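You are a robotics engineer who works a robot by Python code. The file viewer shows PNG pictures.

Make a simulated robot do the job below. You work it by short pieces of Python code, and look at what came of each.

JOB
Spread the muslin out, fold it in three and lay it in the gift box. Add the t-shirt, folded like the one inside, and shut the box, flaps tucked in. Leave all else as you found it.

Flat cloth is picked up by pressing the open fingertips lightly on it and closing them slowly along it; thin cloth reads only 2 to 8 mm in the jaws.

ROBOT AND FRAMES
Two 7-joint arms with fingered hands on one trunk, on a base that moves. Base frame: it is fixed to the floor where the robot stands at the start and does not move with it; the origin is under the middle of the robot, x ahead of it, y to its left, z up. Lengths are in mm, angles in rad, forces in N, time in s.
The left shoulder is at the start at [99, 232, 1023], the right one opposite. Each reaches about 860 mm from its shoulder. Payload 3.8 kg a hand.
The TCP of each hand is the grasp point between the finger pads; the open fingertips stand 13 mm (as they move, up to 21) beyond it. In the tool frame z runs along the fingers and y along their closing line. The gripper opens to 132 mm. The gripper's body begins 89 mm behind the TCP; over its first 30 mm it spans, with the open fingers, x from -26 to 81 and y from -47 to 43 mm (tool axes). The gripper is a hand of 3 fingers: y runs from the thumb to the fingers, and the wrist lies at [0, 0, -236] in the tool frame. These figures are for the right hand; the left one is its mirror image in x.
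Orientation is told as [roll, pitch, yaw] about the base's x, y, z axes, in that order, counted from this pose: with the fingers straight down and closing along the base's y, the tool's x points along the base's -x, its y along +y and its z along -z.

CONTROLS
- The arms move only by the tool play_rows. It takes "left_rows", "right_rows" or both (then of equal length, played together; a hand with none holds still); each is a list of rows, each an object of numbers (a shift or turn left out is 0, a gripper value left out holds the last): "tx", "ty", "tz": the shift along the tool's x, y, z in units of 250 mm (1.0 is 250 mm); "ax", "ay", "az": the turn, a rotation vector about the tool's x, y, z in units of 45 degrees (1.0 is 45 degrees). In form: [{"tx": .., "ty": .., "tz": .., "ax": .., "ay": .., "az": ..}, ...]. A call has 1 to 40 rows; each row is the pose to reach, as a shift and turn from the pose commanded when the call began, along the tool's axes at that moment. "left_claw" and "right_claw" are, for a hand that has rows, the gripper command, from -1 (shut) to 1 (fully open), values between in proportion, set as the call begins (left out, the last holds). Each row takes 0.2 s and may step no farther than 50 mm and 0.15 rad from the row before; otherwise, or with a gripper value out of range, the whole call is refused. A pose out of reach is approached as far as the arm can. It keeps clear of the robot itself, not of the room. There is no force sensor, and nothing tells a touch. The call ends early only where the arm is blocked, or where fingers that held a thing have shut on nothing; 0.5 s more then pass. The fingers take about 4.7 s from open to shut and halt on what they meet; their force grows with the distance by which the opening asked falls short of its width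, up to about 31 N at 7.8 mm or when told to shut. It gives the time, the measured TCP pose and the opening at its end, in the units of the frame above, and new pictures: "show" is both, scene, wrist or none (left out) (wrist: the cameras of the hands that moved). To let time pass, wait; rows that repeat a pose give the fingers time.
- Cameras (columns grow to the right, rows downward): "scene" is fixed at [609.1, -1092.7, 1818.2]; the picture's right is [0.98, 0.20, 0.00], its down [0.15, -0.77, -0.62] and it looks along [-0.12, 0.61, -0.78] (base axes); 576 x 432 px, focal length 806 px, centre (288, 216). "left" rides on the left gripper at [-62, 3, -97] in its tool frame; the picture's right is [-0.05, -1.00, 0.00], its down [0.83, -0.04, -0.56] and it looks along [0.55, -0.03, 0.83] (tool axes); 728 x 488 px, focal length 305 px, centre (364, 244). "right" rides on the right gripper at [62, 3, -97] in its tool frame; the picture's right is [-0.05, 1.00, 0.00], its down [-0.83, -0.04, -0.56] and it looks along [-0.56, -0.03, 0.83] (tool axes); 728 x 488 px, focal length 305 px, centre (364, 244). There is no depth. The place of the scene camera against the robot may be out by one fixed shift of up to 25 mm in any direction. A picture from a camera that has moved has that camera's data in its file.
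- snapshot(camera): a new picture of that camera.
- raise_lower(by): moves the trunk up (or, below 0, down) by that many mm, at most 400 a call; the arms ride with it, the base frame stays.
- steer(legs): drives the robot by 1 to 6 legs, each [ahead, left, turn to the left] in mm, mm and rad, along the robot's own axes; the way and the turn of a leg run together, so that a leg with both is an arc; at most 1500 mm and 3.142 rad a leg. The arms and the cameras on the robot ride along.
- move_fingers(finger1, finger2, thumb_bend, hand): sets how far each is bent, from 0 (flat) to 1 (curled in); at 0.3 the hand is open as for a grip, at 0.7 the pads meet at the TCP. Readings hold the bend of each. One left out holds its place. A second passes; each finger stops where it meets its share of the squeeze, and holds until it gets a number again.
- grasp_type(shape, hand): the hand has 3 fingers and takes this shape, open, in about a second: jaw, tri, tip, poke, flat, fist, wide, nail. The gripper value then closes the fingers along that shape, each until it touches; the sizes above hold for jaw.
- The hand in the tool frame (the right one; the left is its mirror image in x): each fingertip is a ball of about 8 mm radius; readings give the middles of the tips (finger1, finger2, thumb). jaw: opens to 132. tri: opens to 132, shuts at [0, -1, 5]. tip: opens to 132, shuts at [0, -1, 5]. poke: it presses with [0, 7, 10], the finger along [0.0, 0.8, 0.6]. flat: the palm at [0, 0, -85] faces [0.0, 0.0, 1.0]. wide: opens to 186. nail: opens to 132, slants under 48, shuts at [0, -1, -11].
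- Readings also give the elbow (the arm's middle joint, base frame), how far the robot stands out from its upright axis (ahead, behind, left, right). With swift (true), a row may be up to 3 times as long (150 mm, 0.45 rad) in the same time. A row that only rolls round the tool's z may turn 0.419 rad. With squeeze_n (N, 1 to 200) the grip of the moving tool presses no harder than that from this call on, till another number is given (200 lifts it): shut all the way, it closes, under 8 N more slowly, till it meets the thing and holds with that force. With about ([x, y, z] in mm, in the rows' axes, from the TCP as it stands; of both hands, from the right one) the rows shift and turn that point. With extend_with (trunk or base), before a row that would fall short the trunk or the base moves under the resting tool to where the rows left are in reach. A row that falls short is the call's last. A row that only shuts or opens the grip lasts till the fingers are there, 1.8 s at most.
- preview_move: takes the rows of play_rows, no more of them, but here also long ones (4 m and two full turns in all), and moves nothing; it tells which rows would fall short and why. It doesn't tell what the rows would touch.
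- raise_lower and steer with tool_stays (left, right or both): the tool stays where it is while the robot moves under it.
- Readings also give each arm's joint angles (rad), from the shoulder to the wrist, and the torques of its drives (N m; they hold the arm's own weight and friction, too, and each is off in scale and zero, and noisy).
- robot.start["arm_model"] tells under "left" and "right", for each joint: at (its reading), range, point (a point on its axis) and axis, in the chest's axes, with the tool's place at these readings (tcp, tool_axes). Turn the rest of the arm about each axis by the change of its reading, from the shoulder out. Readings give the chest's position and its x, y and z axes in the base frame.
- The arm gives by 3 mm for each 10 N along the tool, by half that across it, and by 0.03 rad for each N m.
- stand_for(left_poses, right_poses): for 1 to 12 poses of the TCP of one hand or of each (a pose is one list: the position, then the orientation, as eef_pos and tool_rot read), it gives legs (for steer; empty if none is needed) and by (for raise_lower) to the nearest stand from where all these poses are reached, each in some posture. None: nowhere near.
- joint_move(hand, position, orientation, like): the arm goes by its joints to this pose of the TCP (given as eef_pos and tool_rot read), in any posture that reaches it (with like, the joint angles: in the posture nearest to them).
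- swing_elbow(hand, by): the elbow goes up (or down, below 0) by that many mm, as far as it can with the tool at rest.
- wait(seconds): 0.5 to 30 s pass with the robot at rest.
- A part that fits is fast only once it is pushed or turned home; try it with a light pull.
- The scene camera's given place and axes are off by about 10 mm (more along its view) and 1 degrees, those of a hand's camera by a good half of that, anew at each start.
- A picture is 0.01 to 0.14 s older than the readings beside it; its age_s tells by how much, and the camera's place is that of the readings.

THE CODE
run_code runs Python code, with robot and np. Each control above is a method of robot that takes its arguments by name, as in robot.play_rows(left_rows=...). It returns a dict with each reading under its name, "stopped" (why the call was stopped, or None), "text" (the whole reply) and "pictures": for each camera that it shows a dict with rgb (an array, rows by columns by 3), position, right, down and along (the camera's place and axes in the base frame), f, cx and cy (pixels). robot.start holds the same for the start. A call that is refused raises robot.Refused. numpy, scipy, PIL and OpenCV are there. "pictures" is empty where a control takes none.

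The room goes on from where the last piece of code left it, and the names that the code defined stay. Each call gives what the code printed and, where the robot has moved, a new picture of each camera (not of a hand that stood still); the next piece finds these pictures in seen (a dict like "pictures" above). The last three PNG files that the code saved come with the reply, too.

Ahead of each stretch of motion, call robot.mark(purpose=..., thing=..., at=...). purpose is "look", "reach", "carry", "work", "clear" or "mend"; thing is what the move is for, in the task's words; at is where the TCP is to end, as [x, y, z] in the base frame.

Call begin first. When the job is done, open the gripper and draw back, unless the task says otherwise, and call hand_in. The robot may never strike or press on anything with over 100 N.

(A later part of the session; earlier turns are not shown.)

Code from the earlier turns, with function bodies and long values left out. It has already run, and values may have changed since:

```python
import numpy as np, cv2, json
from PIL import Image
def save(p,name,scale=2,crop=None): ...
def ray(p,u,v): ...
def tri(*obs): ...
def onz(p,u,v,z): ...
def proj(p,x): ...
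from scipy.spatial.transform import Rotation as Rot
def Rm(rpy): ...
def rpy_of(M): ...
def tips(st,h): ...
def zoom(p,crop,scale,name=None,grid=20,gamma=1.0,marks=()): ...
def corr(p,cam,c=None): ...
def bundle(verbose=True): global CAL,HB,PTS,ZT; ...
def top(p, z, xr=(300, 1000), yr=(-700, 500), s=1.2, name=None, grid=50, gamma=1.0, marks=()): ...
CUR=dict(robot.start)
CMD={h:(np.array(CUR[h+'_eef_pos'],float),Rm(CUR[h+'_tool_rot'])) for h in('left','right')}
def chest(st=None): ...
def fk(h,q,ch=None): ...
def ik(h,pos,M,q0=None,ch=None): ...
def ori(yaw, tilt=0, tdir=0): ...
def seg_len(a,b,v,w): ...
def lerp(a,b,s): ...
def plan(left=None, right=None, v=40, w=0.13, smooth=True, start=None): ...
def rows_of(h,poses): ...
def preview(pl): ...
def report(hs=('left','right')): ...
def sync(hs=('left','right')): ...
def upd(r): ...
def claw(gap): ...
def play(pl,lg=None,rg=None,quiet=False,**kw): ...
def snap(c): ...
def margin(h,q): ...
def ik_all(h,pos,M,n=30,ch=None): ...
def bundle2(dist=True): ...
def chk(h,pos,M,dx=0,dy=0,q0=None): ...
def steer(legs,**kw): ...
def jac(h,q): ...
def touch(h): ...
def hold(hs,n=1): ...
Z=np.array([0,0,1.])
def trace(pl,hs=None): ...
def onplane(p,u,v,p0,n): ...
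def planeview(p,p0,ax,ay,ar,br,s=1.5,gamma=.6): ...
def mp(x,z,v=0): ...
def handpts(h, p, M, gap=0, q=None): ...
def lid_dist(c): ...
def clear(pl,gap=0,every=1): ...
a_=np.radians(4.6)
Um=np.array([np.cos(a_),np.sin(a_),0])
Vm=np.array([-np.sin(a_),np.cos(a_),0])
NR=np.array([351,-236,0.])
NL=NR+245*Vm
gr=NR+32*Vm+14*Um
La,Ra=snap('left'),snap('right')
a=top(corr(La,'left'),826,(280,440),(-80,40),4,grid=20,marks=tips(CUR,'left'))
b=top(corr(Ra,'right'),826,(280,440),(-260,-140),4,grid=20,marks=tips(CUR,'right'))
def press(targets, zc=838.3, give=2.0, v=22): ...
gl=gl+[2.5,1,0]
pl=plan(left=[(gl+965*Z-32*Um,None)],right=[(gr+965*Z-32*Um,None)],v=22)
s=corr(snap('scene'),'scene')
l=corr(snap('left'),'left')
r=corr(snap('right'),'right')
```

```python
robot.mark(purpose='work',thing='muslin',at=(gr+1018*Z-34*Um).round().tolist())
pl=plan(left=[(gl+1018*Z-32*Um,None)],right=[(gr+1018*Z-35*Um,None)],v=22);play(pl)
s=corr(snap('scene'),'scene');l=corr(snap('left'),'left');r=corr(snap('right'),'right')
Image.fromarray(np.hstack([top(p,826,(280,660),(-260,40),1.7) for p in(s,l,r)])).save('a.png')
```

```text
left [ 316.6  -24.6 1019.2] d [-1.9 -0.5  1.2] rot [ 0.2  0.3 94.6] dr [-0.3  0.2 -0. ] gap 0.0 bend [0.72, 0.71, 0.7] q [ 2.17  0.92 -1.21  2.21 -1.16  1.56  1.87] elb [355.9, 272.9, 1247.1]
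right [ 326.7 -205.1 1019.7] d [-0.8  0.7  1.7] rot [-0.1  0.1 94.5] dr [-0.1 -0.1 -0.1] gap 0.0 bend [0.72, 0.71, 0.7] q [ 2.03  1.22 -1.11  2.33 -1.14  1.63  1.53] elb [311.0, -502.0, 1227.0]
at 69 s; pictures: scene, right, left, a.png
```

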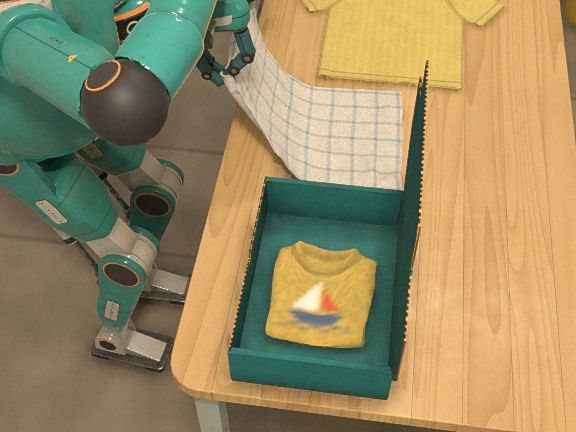

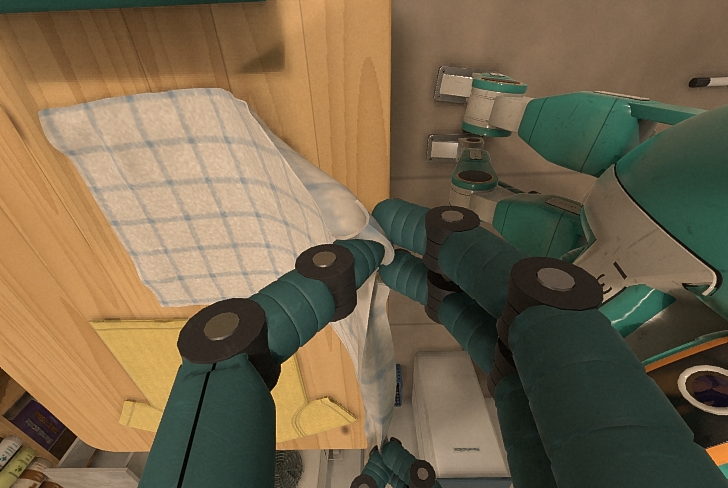

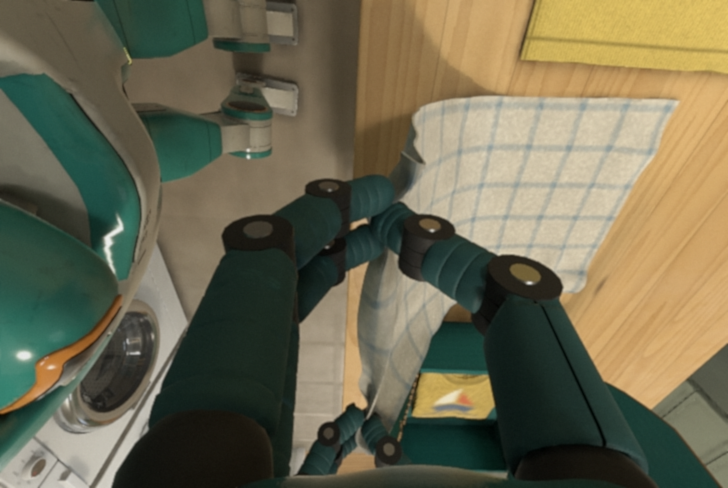

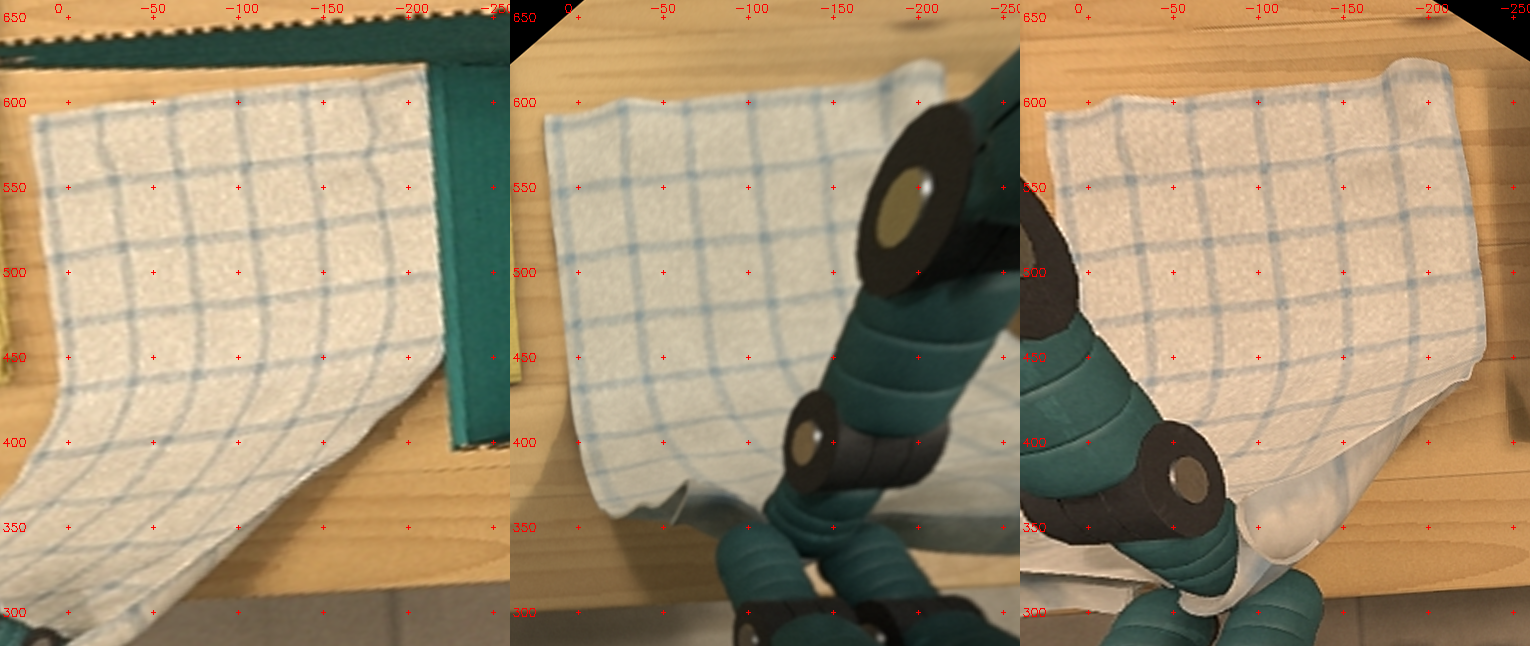

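```python
a_=np.radians(6.5);Um=np.array([np.cos(a_),np.sin(a_),0]);Vm=np.array([-np.sin(a_),np.cos(a_),0]);FC=np.array([607,-96,0.])
def ms(s,z,v): return FC-s*Um+v*Vm+z*Z
way=[(278,965,0),(225,900,8),(176,858,18),(172,849,18)]
pl=plan(left=[(ms(s,z,90.5),ori(96,t,186)) for s,z,t in way],right=[(ms(s,z,-90.5),ori(96,t,186)) for s,z,t in way],v=[25,22,18,9]);preview(pl);clear(pl)
robot.mark(purpose='work',thing='muslin',at=ms(172,849,-90).round().tolist())
play(pl)
La,Ra=snap('left'),snap('right')
robot.mark(purpose='clear',thing='muslin',at=ms(110,900,-90).round().tolist())
play(hold(['left','right'],1),lg=30,rg=30,quiet=True)
way=[(160,866,14),(110,900,0)]
pl=plan(left=[(ms(s,z,90),ori(96,t,186)) for s,z,t in way],right=[(ms(s,z,-85),ori(96,t,186)) for s,z,t in way],v=[15,30]);clear(pl,30);play(pl)
Image.fromarray(np.hstack([La['rgb'],Ra['rgb']])).save('a.png')
```

```text
{'left': 12, 'right': 12} every row is in reach
left fingertips at the last pose, as now bent (base frame): [[418.0, -15.0, 846.0], [420.0, -39.0, 847.0], [427.0, -26.0, 845.0]]
right fingertips at the last pose, as now bent (base frame): [[442.0, -218.0, 847.0], [437.0, -194.0, 846.0], [452.0, -205.0, 844.0]]
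left lid clearance (np.float64(188.8), 11, 19) lowest non-tip 841 q end [ 1.8   0.75 -1.41  1.63 -1.28  1.48  1.34] err 0.0
right lid clearance (np.float64(54.3), 11, 19) lowest non-tip 841 q end [ 1.72  0.92 -1.35  1.66 -1.34  1.6   0.99] err 0.0
left [423.8 -26.4 850. ] d [-2.1 -0.8  1. ] rot [18.2  0.1 95.8] dr [-0.1  0.2 -0.2] gap 0.0 bend [0.72, 0.72, 0.7] q [ 1.8   0.76 -1.4   1.64 -1.28  1.49  1.34] elb [384.1, 255.1, 1118.2]
right [ 445.2 -205.5  850. ] d [-1.2 -0.1  1. ] rot [18.2  0.  96.1] dr [-0.   0.2  0.1] gap 0.0 bend [0.72, 0.71, 0.7] q [ 1.73  0.93 -1.35  1.66 -1.34  1.61  1.  ] elb [362.0, -449.0, 1116.0]
left lid clearance (np.float64(189.1), 0, 19) lowest non-tip 843 q end [ 1.93  0.81 -1.4   1.7  -1.47  1.47  1.41] err 0.0
right lid clearance (np.float64(56.0), 0, 19) lowest non-tip 843 q end [ 1.82  0.97 -1.31  1.72 -1.51  1.52  1.05] err 0.0
left [485.5 -19.5 901. ] d [-2.  -0.5  1. ] rot [ 0.  -0.1 95.8] dr [ 0.1  0.  -0.2] gap 29.9 bend [0.61, 0.61, 0.61] q [ 1.94  0.81 -1.42  1.71 -1.46  1.46  1.41] elb [380.1, 257.9, 1166.9]
right [ 506.6 -193.1  901.1] d [-0.7 -0.2  1.1] rot [ 0.2  0.  95.8] dr [-0.   0.2 -0.2] gap 29.2 bend [0.61, 0.61, 0.61] q [ 1.82  0.97 -1.31  1.72 -1.51  1.53  1.05] elb [360.0, -453.0, 1150.1]
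at 74 s; pictures: scene, right, left, a.png
```

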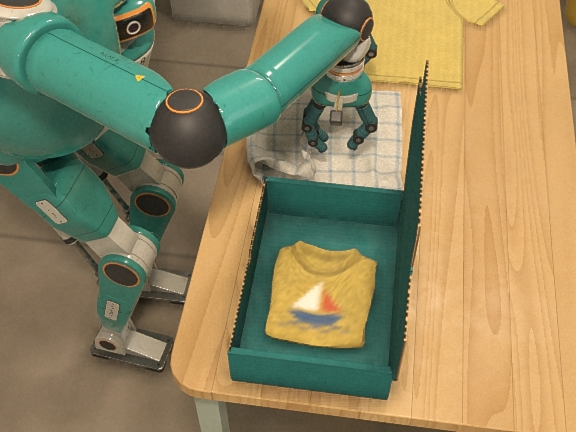

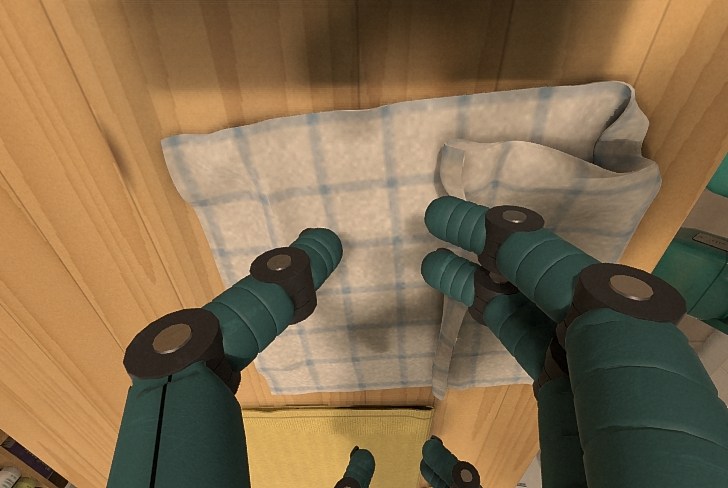

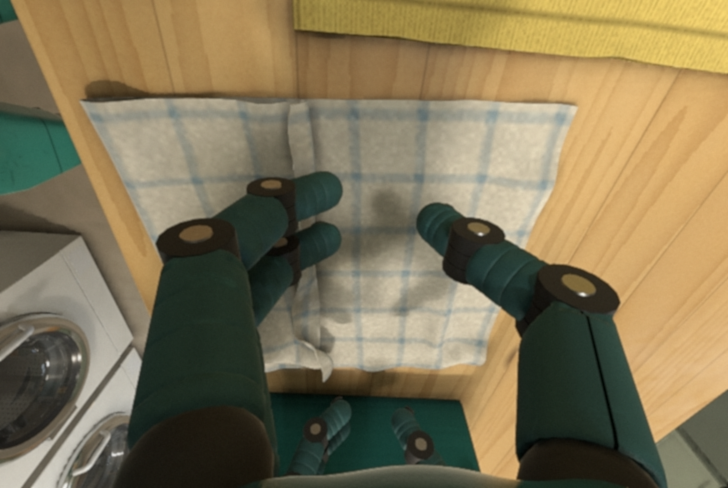

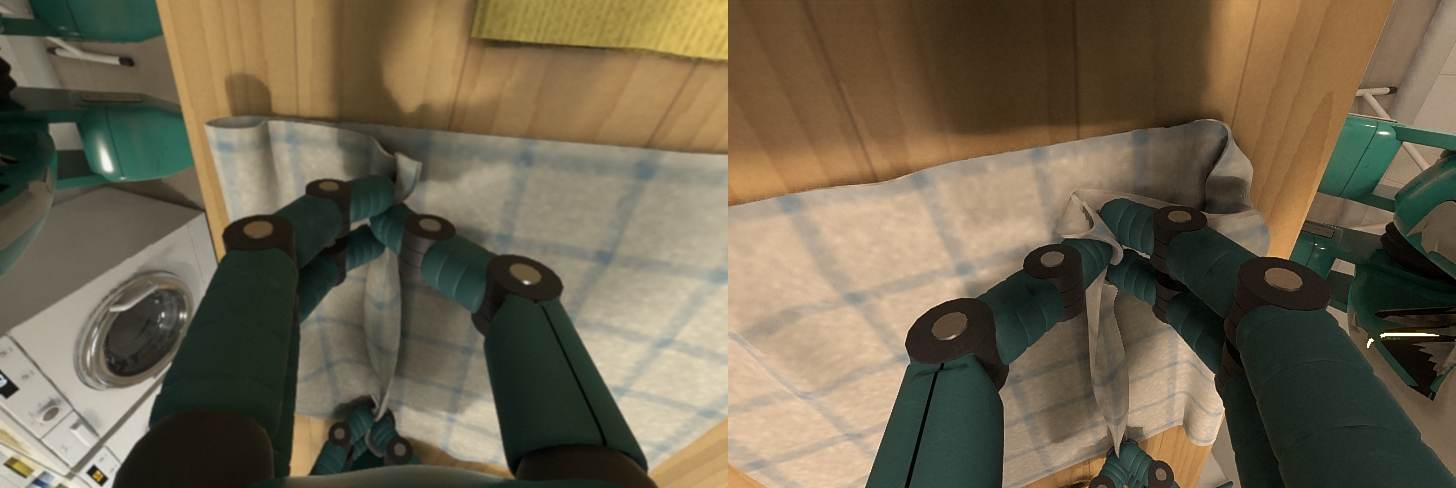

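```python
S11,R11,L11=seen['scene'],seen['right'],seen['left']
s11,r11,l11=corr(S11,'scene'),corr(R11,'right'),corr(L11,'left')
Image.fromarray(np.hstack([top(p,832,(290,650),(-270,50),2.4,grid=25) for p in(l11,r11)])).save('a.png')
zoom(R11,(400,60,690,260),5,'b.png',gamma=.8);zoom(S11,(235,100,345,200),9,'c.png')
```

```text
at 74 s; pictures: a.png, b.png, c.png
```

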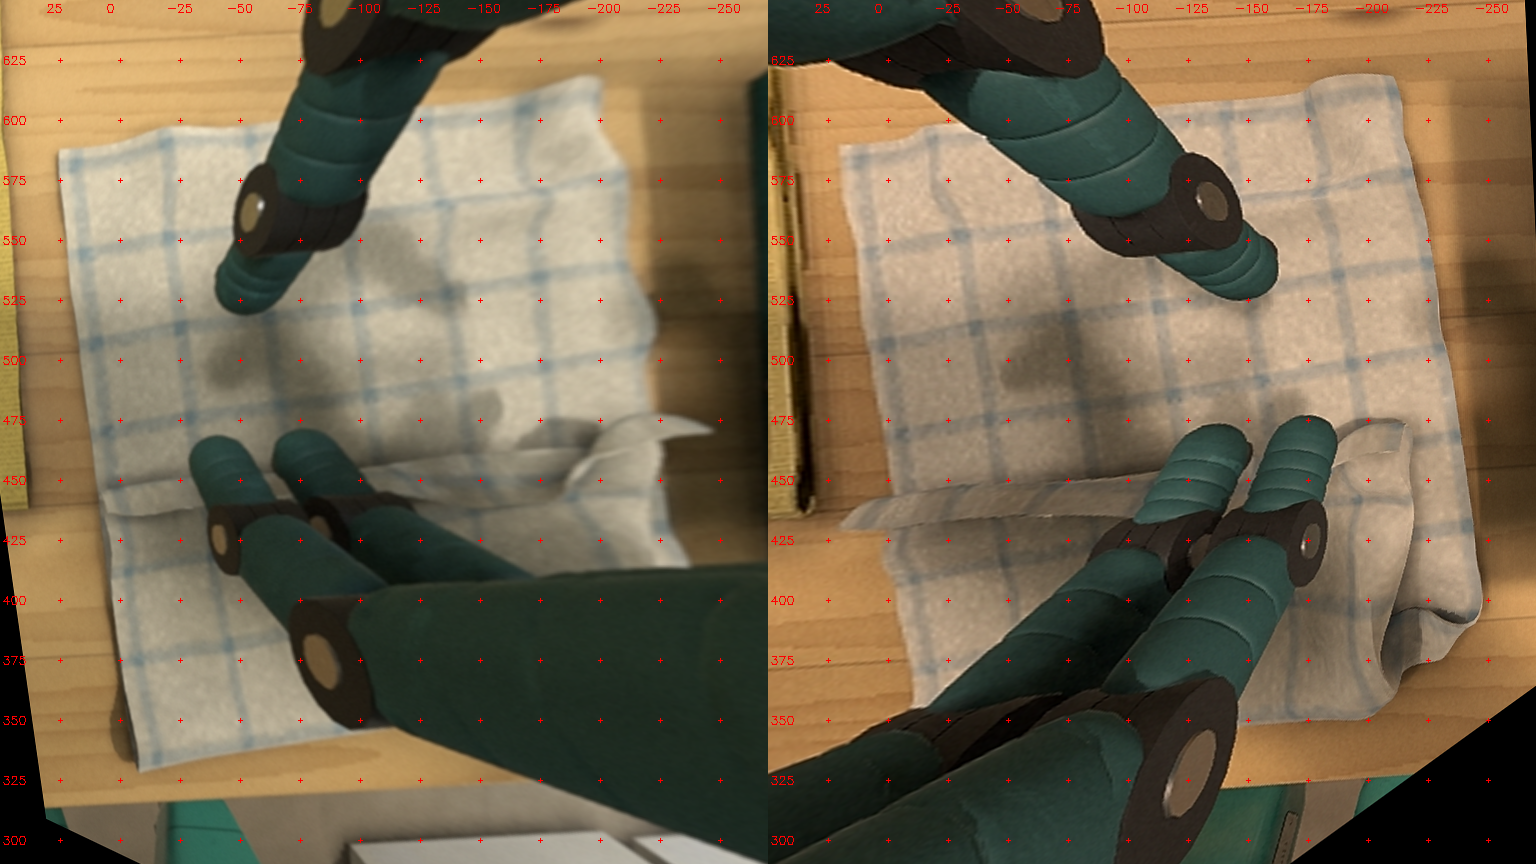

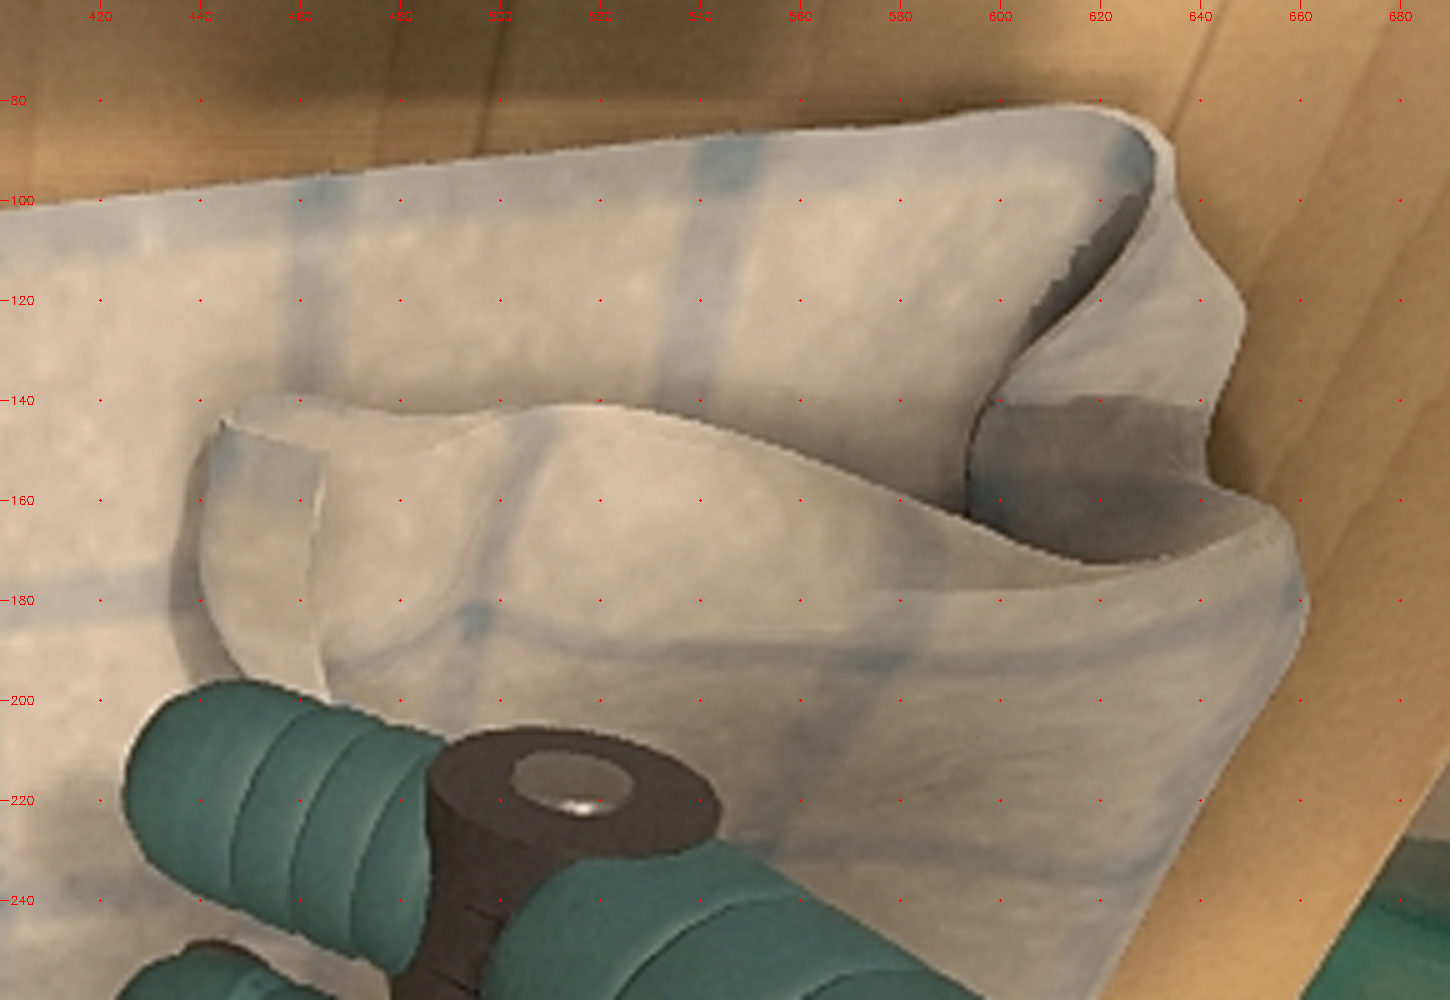

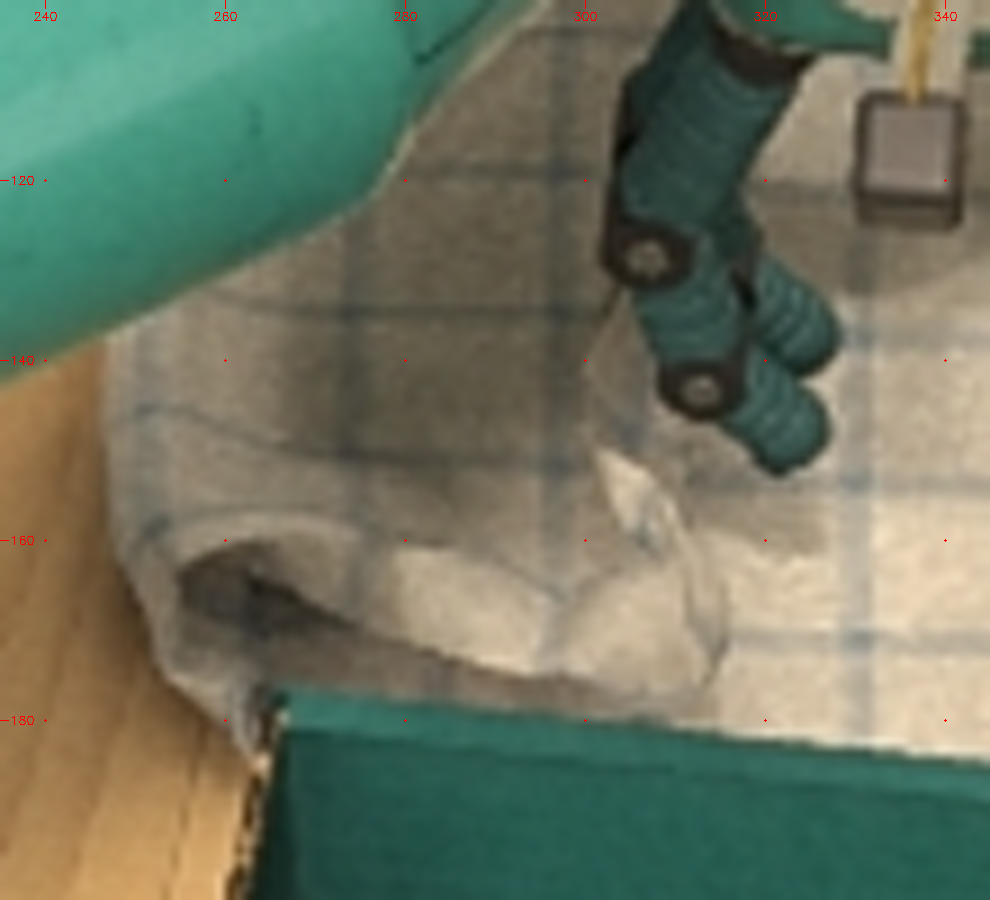

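```python
zoom(L11,(250,300,380,400),9,'a.png',gamma=.7)
print(tri((r11,464.5,150),(l11,324,382)),tri((r11,444,144),(l11,332,366)),tri((r11,464.5,150),(s11,302,150)),tri((r11,495,184),(s11,297.5,167)))
print(tri((r11,577,192),(s11,276,160)),tri((r11,659,180),(s11,252,158)))
```

```text
(array([ 469.8, -217.9,  849.6]), [1.2, 1.2]) (array([ 475.6, -216. ,  834.3]), [1.1, 1.1]) (array([ 468.5, -225.6,  893.9]), [14.6, 14.6]) (array([ 442. , -195.3,  828.8]), [1.7, 1.7])
(array([ 406.7, -200. ,  844.4]), [2.2, 2.2]) (array([ 368.4, -207.2,  845.9]), [0.3, 0.3])
at 74 s; pictures: a.png
```

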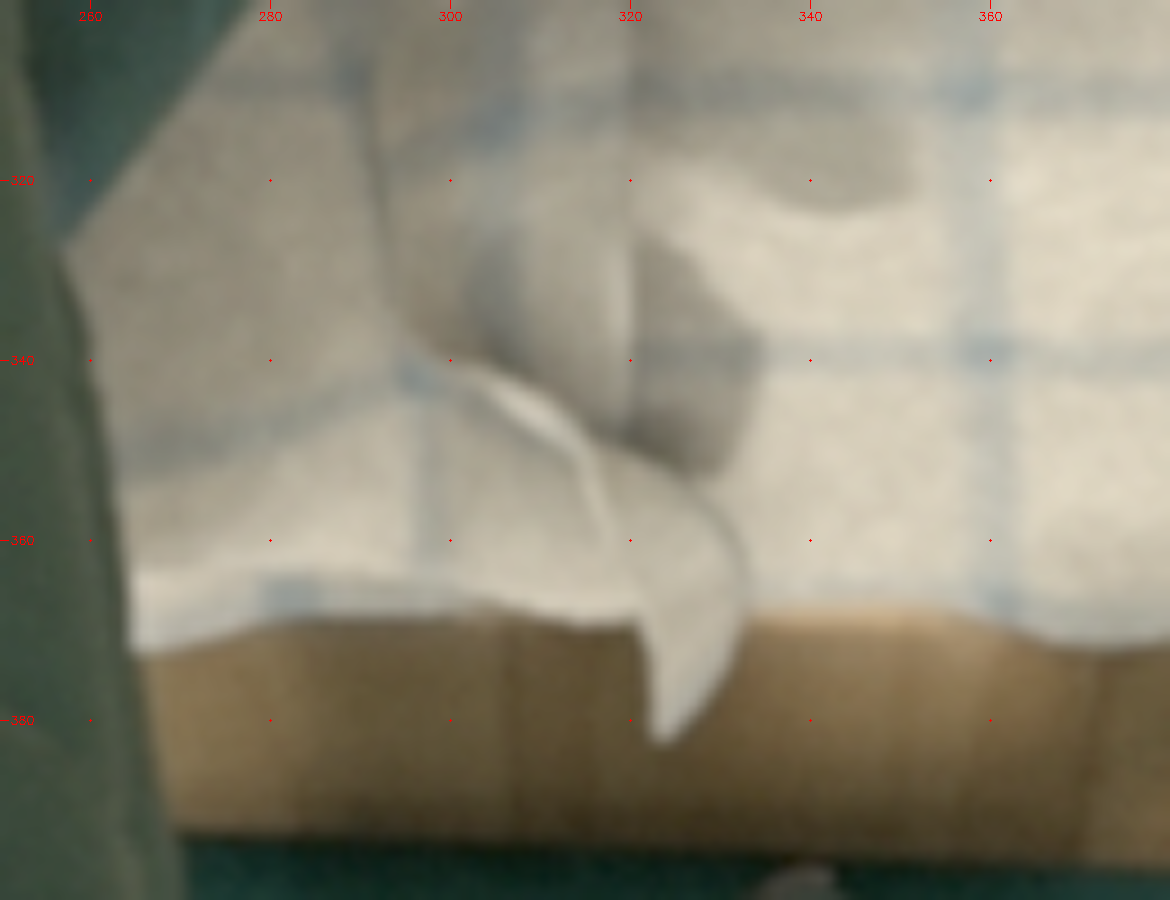

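```python
robot.mark(purpose='mend',thing='muslin',at=[471,-209,848])
play(plan(right=[([472,-209,872],None),([472,-209,847],None)],v=[30,13]))
Ra=snap('right')
play(hold(['right'],2),rg=0)
Rb=snap('right')
play(plan(right=[([462,-222,875],None),([435,-240,915],None)],v=[15,20]))
Image.fromarray(np.hstack([zoom(Ra,(240,90,620,330),2,grid=0),zoom(Rb,(240,90,620,330),2,grid=0)])).save('a.png')
La=snap('left');Image.fromarray(La['rgb']).save('b.png')
```

```text
right [ 471.4 -208.9  847.7] d [-0.6  0.1  0.7] rot [-0.2  0.  95.8] dr [ 0.  -0.2 -0.2] gap 29.2 bend [0.61, 0.61, 0.61] q [ 1.73  1.03 -1.36  1.89 -1.6   1.42  1.14] elb [346.0, -477.1, 1128.9]
right [ 471.5 -208.9  848.1] d [-0.5  0.1  1.1] rot [-0.2  0.  95.8] dr [ 0.  -0.2 -0.2] gap 0.0 bend [0.76, 0.76, 0.96] q [ 1.73  1.03 -1.36  1.89 -1.6   1.42  1.14] elb [346.0, -478.2, 1129.0]
right [ 434.  -240.3  916.5] d [-1.  -0.3  1.5] rot [-0.3  0.1 95.8] dr [-0.1 -0.3 -0.2] gap 0.0 bend [0.75, 0.75, 0.84] q [ 1.79  1.21 -1.27  2.07 -1.47  1.51  1.17] elb [316.1, -515.0, 1167.1]
at 82 s; pictures: scene, right, a.png, b.png
```

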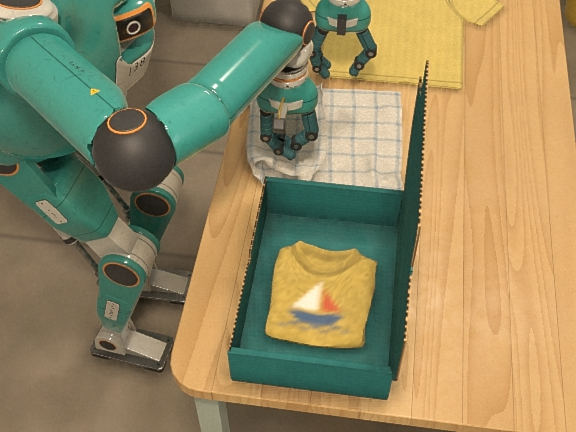

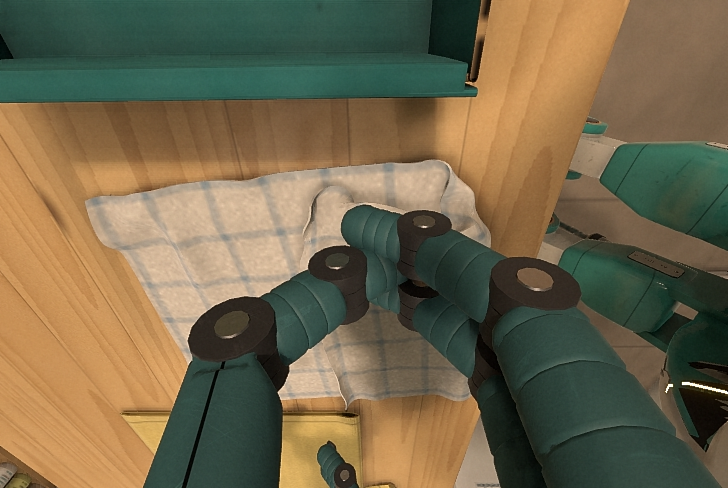

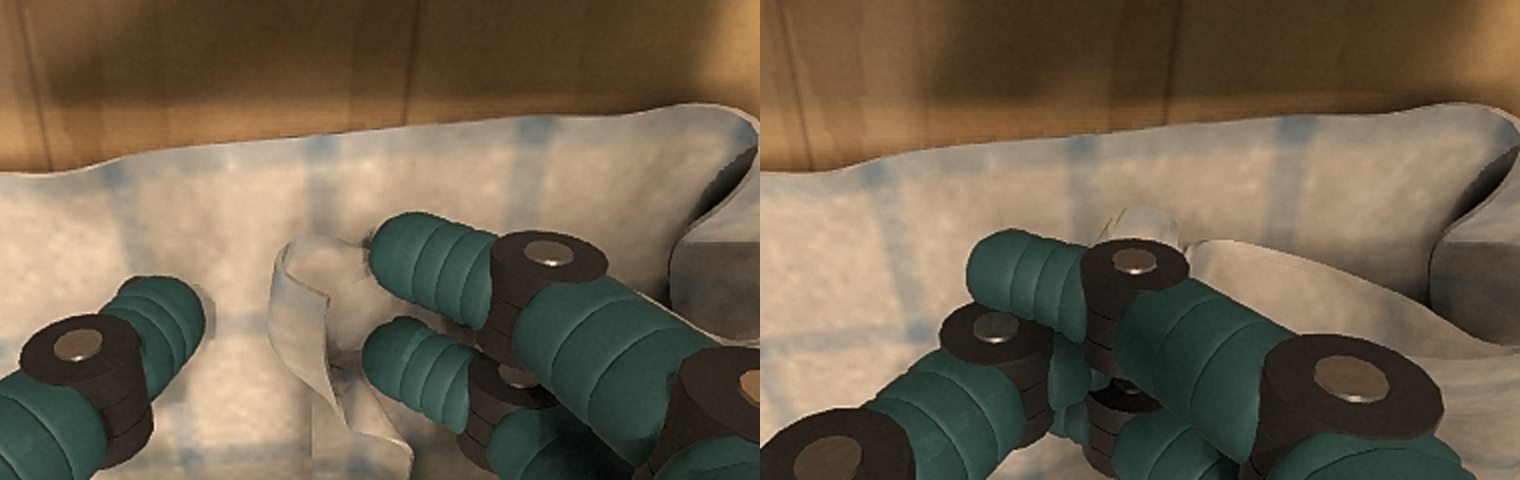

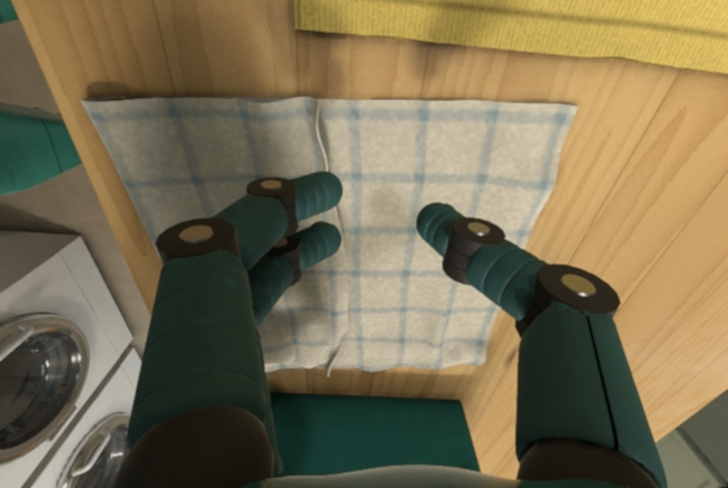

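```python
S12,R12=seen['scene'],seen['right'];s12,r12=corr(S12,'scene'),corr(R12,'right');l12=corr(La,'left');L12=La
print(CUR['right_fingertips'])
zoom(R12,(270,130,520,300),5,'a.png',gamma=.8);zoom(S12,(235,100,345,200),9,'b.png');zoom(L12,(250,300,380,400),8,'c.png',gamma=.7)
```

```text
[[12.4, -4.5, 1.8], [-11.8, -4.2, 1.4], [-0.3, 4.9, -1.6]]
at 82 s; pictures: a.png, b.png, c.png
```

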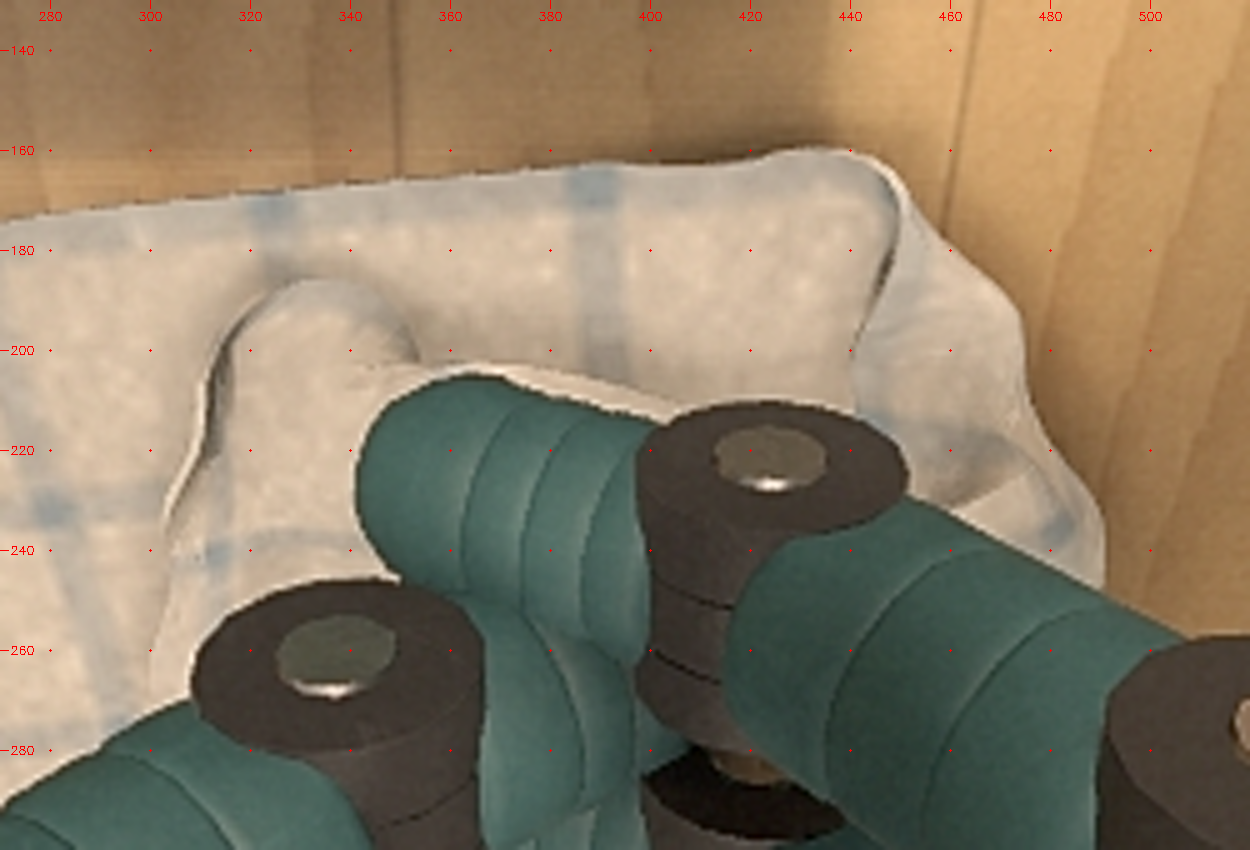

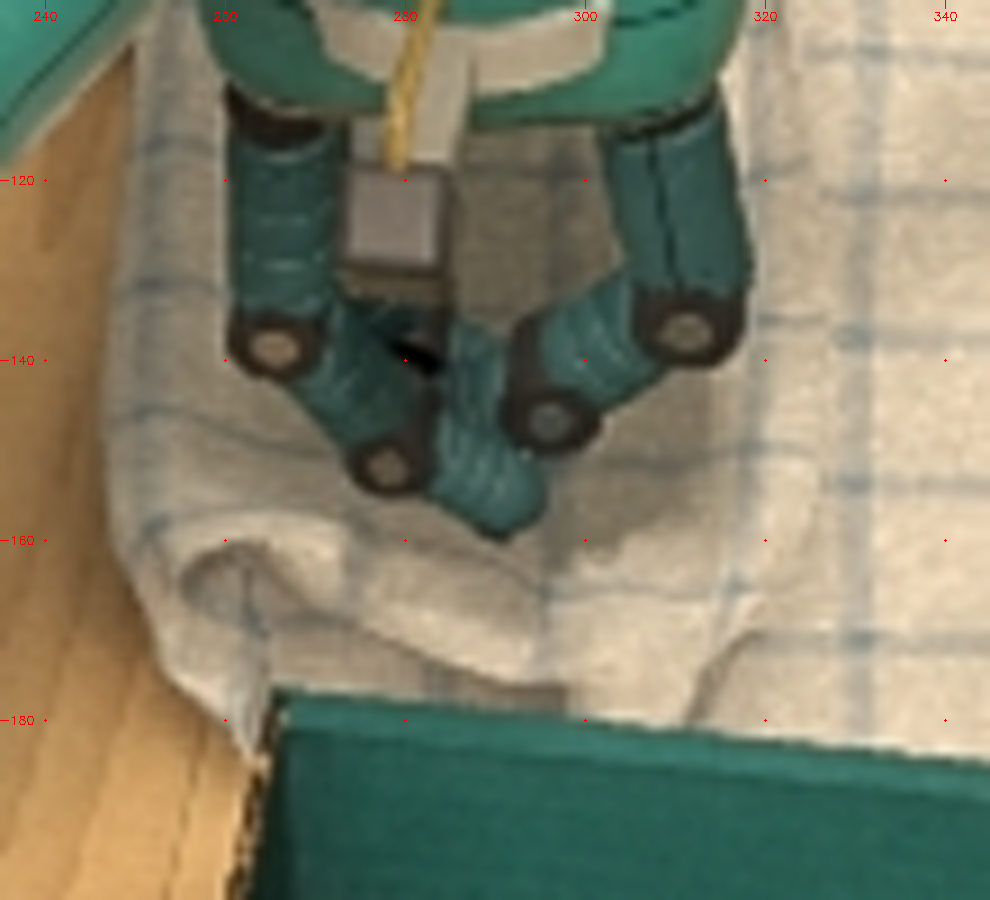

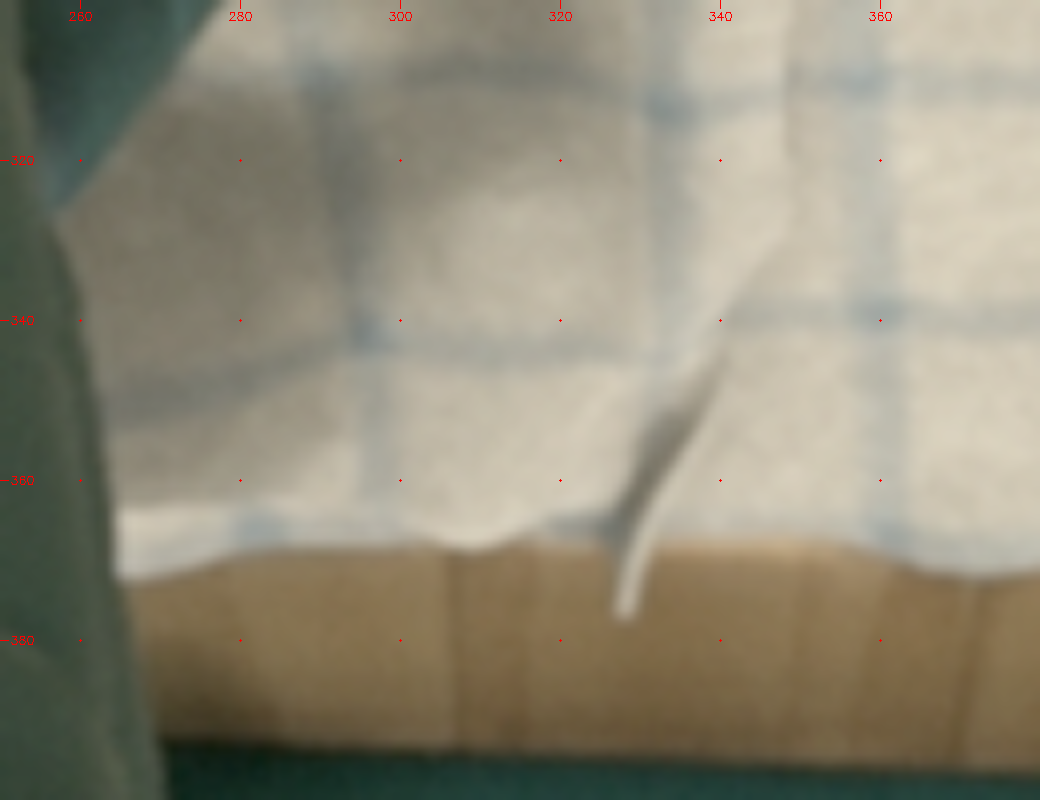

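```python
FL=np.array([590,24,0.]);FR=np.array([620,-212,0.])
gl=FL-26*Vm-15*Um;gr=FR+28*Vm-15*Um;print(gl,gr)
OR2=ori(276.5,9,-83.5)
pl=plan(left=[([520,-10,900],None),([550,-5,900],None),(gl+875*Z,ori(96.5))],right=[([480,-200,925],ori(170)),([545,-180,915],ori(240,7,-83)),(gr+875*Z,OR2)],v=40,w=.145)
preview(pl);clear(pl,30)
```

```text
[578.03970572  -3.53091645   0.        ] [ 601.92673218 -185.87803625    0.        ]
{'left': 23, 'right': 23} right hand would fall short: row 23 (row 23: joint 3, 7 at its end (1 is at the shoulder); short by 2.0 mm and 0.611 rad; another posture of the arm reaches the last pose; with extend_with the robot looks for a place from which the rows are in reach)
left fingertips at the last pose, as now bent (base frame): [[552.0, 5.0, 871.0], [555.0, -19.0, 870.0], [600.0, -2.0, 872.0]]
right fingertips at the last pose, as now bent (base frame): [[592.0, -175.0, 874.0], [595.0, -199.0, 878.0], [603.0, -186.0, 880.0]]
left lid clearance (np.float64(175.9), 22, 19) lowest non-tip 876 q end [ 1.9   0.69 -1.44  1.28 -1.47  1.45  1.1 ] err 0.0
right lid clearance (np.float64(21.0), 22, 17) lowest non-tip 874 q end [ 1.86  0.68 -1.37  1.18 -1.63  1.6  -2.35] err 0.0
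at 83 s; pictures: scene
```

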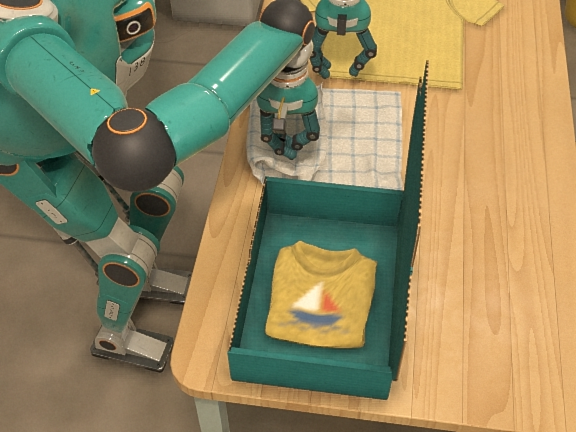

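```python
def rows_of(h,poses):
    p0,M0=CMD[h];rows=[];prev=np.zeros(3)
    for p,M in poses:
        d=M0.T@(p-p0)/250;a=Rot.from_matrix(M0.T@M).as_rotvec();n=np.linalg.norm(a)
        if n>1e-6:
            b=a*(1-2*np.pi/n)
            if np.linalg.norm(b-prev)<np.linalg.norm(a-prev): a=b
        prev=a;a=a/(np.pi/4)
        rows.append(dict(tx=float(d[0]),ty=float(d[1]),tz=float(d[2]),ax=float(a[0]),ay=float(a[1]),az=float(a[2])))
    return rows
r=preview(pl)
def views(z=826,half=70,s=4,name='a.png',hs=('left','right')):
    global VP
    VP={h:corr(snap(h),h) for h in hs};ims=[]
    for h in hs:
        c=CUR[h+'_eef_pos'];ims.append(top(VP[h],z,(round(c[0])-half,round(c[0])+half),(round(c[1])-half,round(c[1])+half),s,grid=20,marks=list(tips(CUR,h))+[c],gamma=.85))
    Image.fromarray(np.hstack(ims)).save(name)
if 'every row is in reach' in r['text']:
    robot.mark(purpose='reach',thing='muslin',at=(gr+836*Z).round().tolist())
    play(pl,lg=30,rg=30);views()
```

```text
{'left': 23, 'right': 23} every row is in reach
left fingertips at the last pose, as now bent (base frame): [[552.0, 5.0, 871.0], [555.0, -19.0, 870.0], [600.0, -2.0, 872.0]]
right fingertips at the last pose, as now bent (base frame): [[592.0, -175.0, 874.0], [595.0, -199.0, 878.0], [603.0, -186.0, 880.0]]
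left [576.3  -4.1 875.4] d [-1.7 -0.6  0.4] rot [ 0.  -0.2 96.3] dr [ 0.2  0.  -0.2] gap 29.9 bend [0.61, 0.61, 0.61] q [ 1.9   0.69 -1.43  1.28 -1.48  1.46  1.1 ] elb [390.0, 226.9, 1143.9]
right [ 601.6 -186.9  876.2] d [-0.3 -1.   1.2] rot [  0.1  -8.8 -83.7] dr [ 0.2 -0.1 -0.2] gap 29.2 bend [0.61, 0.61, 0.61] q [ 1.85  0.68 -1.35  1.18 -1.64  1.61 -2.35] elb [390.0, -366.3, 1128.8]
at 88 s; pictures: scene, right, left, a.png
```

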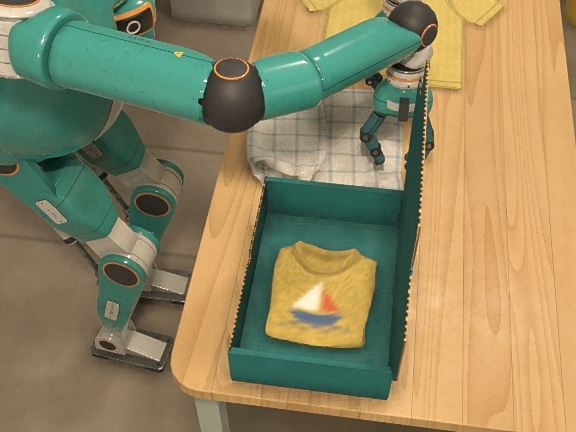

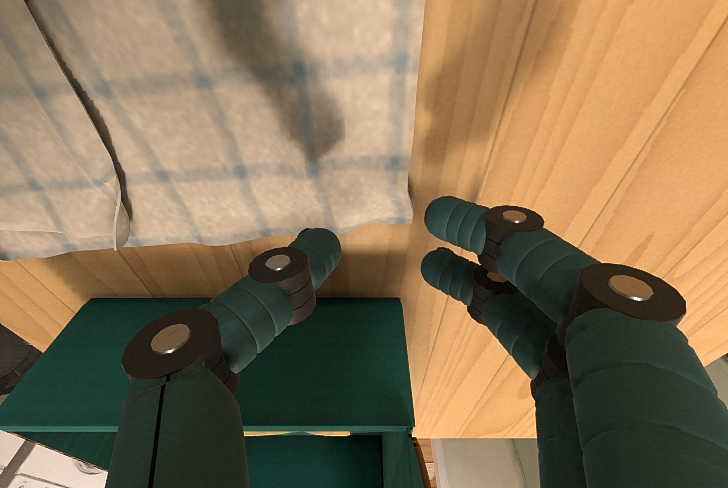

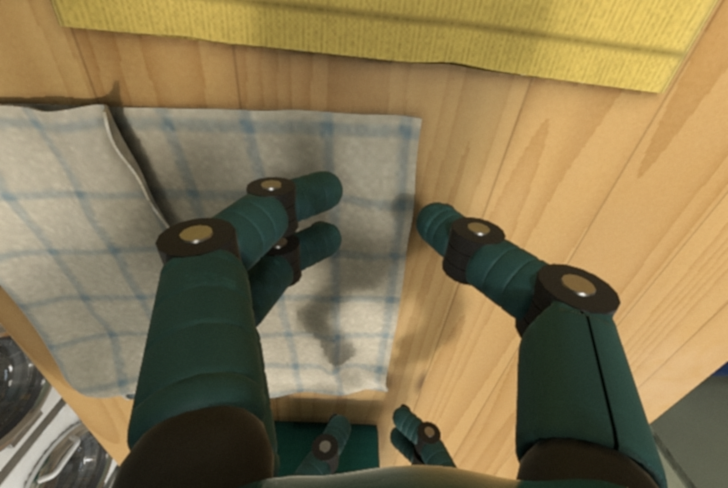

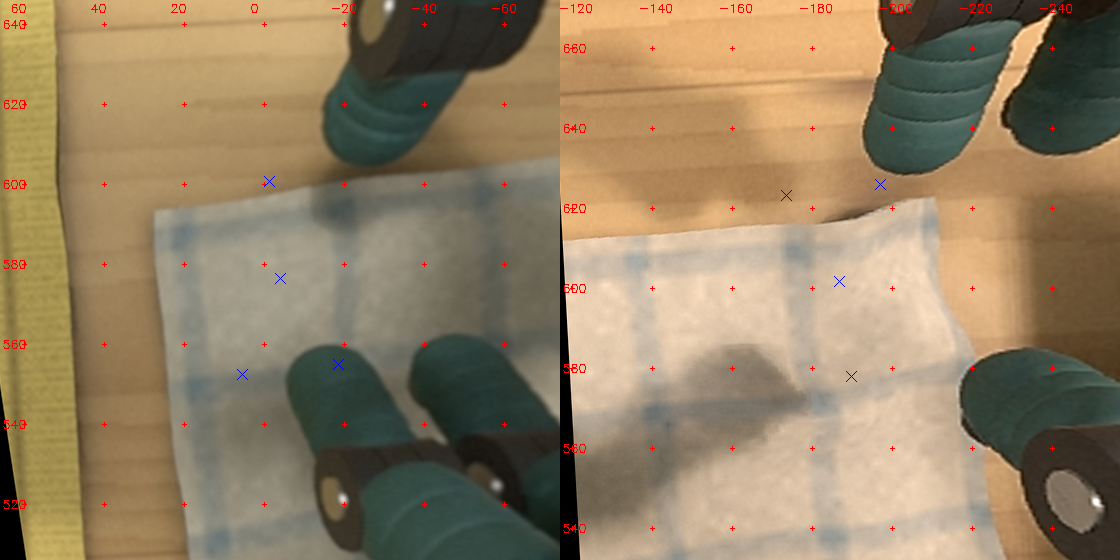

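```python
gl=gl+[5,3,0];gr=gr+[0,1,0]
press({'left':gl,'right':gr},give=3.0)
play(hold(['left','right'],2),lg=0,rg=0)
robot.mark(purpose='work',thing='muslin',at=(gr+875*Z-14*Um).round().tolist())
play(plan(left=[(gl+852*Z-3*Um,None),(gl+878*Z-20*Um,None)],right=[(gr+852*Z-3*Um,None),(gr+878*Z-20*Um,None)],v=[12,22]))
```

```text
{'left': (836.2, np.float64(0.9)), 'right': (839.7, np.float64(4.4))}
{'left': (835.9, np.float64(3.1)), 'right': (840.4, np.float64(5.1))}
left [582.   -1.9 835.7] d [-1.  -1.4  2.9] rot [-0.2 -0.1 96.3] dr [ 0.1 -0.2 -0.2] gap 0.0 bend [0.72, 0.72, 0.7] q [ 1.84  0.66 -1.45  1.24 -1.52  1.4   1.08] elb [391.1, 222.1, 1122.0]
right [ 601.7 -185.5  837. ] d [-0.2 -0.6  1.7] rot [  0.2  -8.8 -83.8] dr [ 0.2 -0.1 -0.3] gap 0.0 bend [0.75, 0.77, 0.96] q [ 1.8   0.65 -1.38  1.16 -1.68  1.55 -2.34] elb [390.0, -362.1, 1109.0]
left [560.9  -3.1 879.6] d [-2.3 -0.3  1.6] rot [-0.1 -0.1 96.3] dr [ 0.1 -0.1 -0.2] gap 0.0 bend [0.72, 0.72, 0.7] q [ 1.9   0.73 -1.42  1.37 -1.48  1.46  1.16] elb [387.0, 238.0, 1147.0]
right [ 582.3 -187.9  879.3] d [ 0.2 -0.8  1.3] rot [  0.2  -8.8 -83.8] dr [ 0.2 -0.1 -0.3] gap 0.0 bend [0.75, 0.77, 0.98] q [ 1.84  0.73 -1.35  1.31 -1.64  1.62 -2.27] elb [387.2, -382.0, 1131.8]
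at 95 s; pictures: scene, right, left
```

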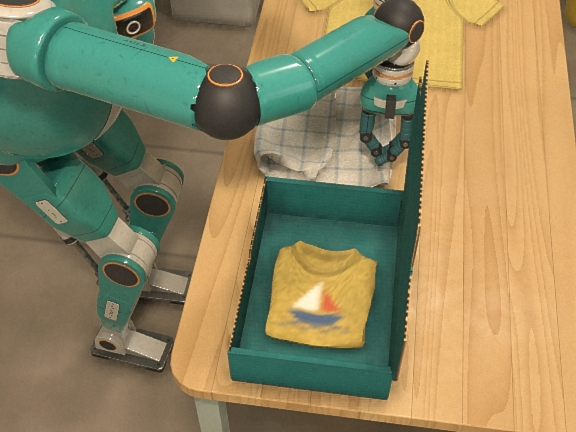

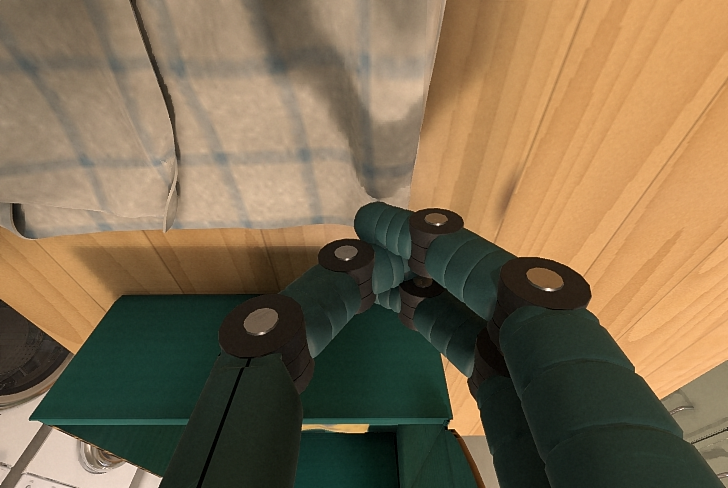

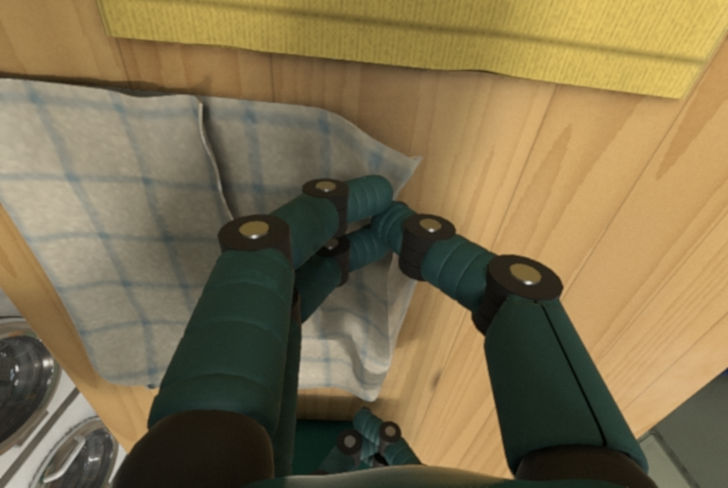

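```python
S13,R13,L13=seen['scene'],seen['right'],seen['left'];s13,r13,l13=corr(S13,'scene'),corr(R13,'right'),corr(L13,'left')
Image.fromarray(np.hstack([top(p,828,(300,660),(-270,50),1.7,grid=25) for p in(s13,l13,r13)])).save('a.png')
zoom(S13,(240,80,420,200),7,'b.png');zoom(L13,(290,260,460,430),6,'c.png',gamma=.8)
```

```text
at 95 s; pictures: a.png, b.png, c.png
```

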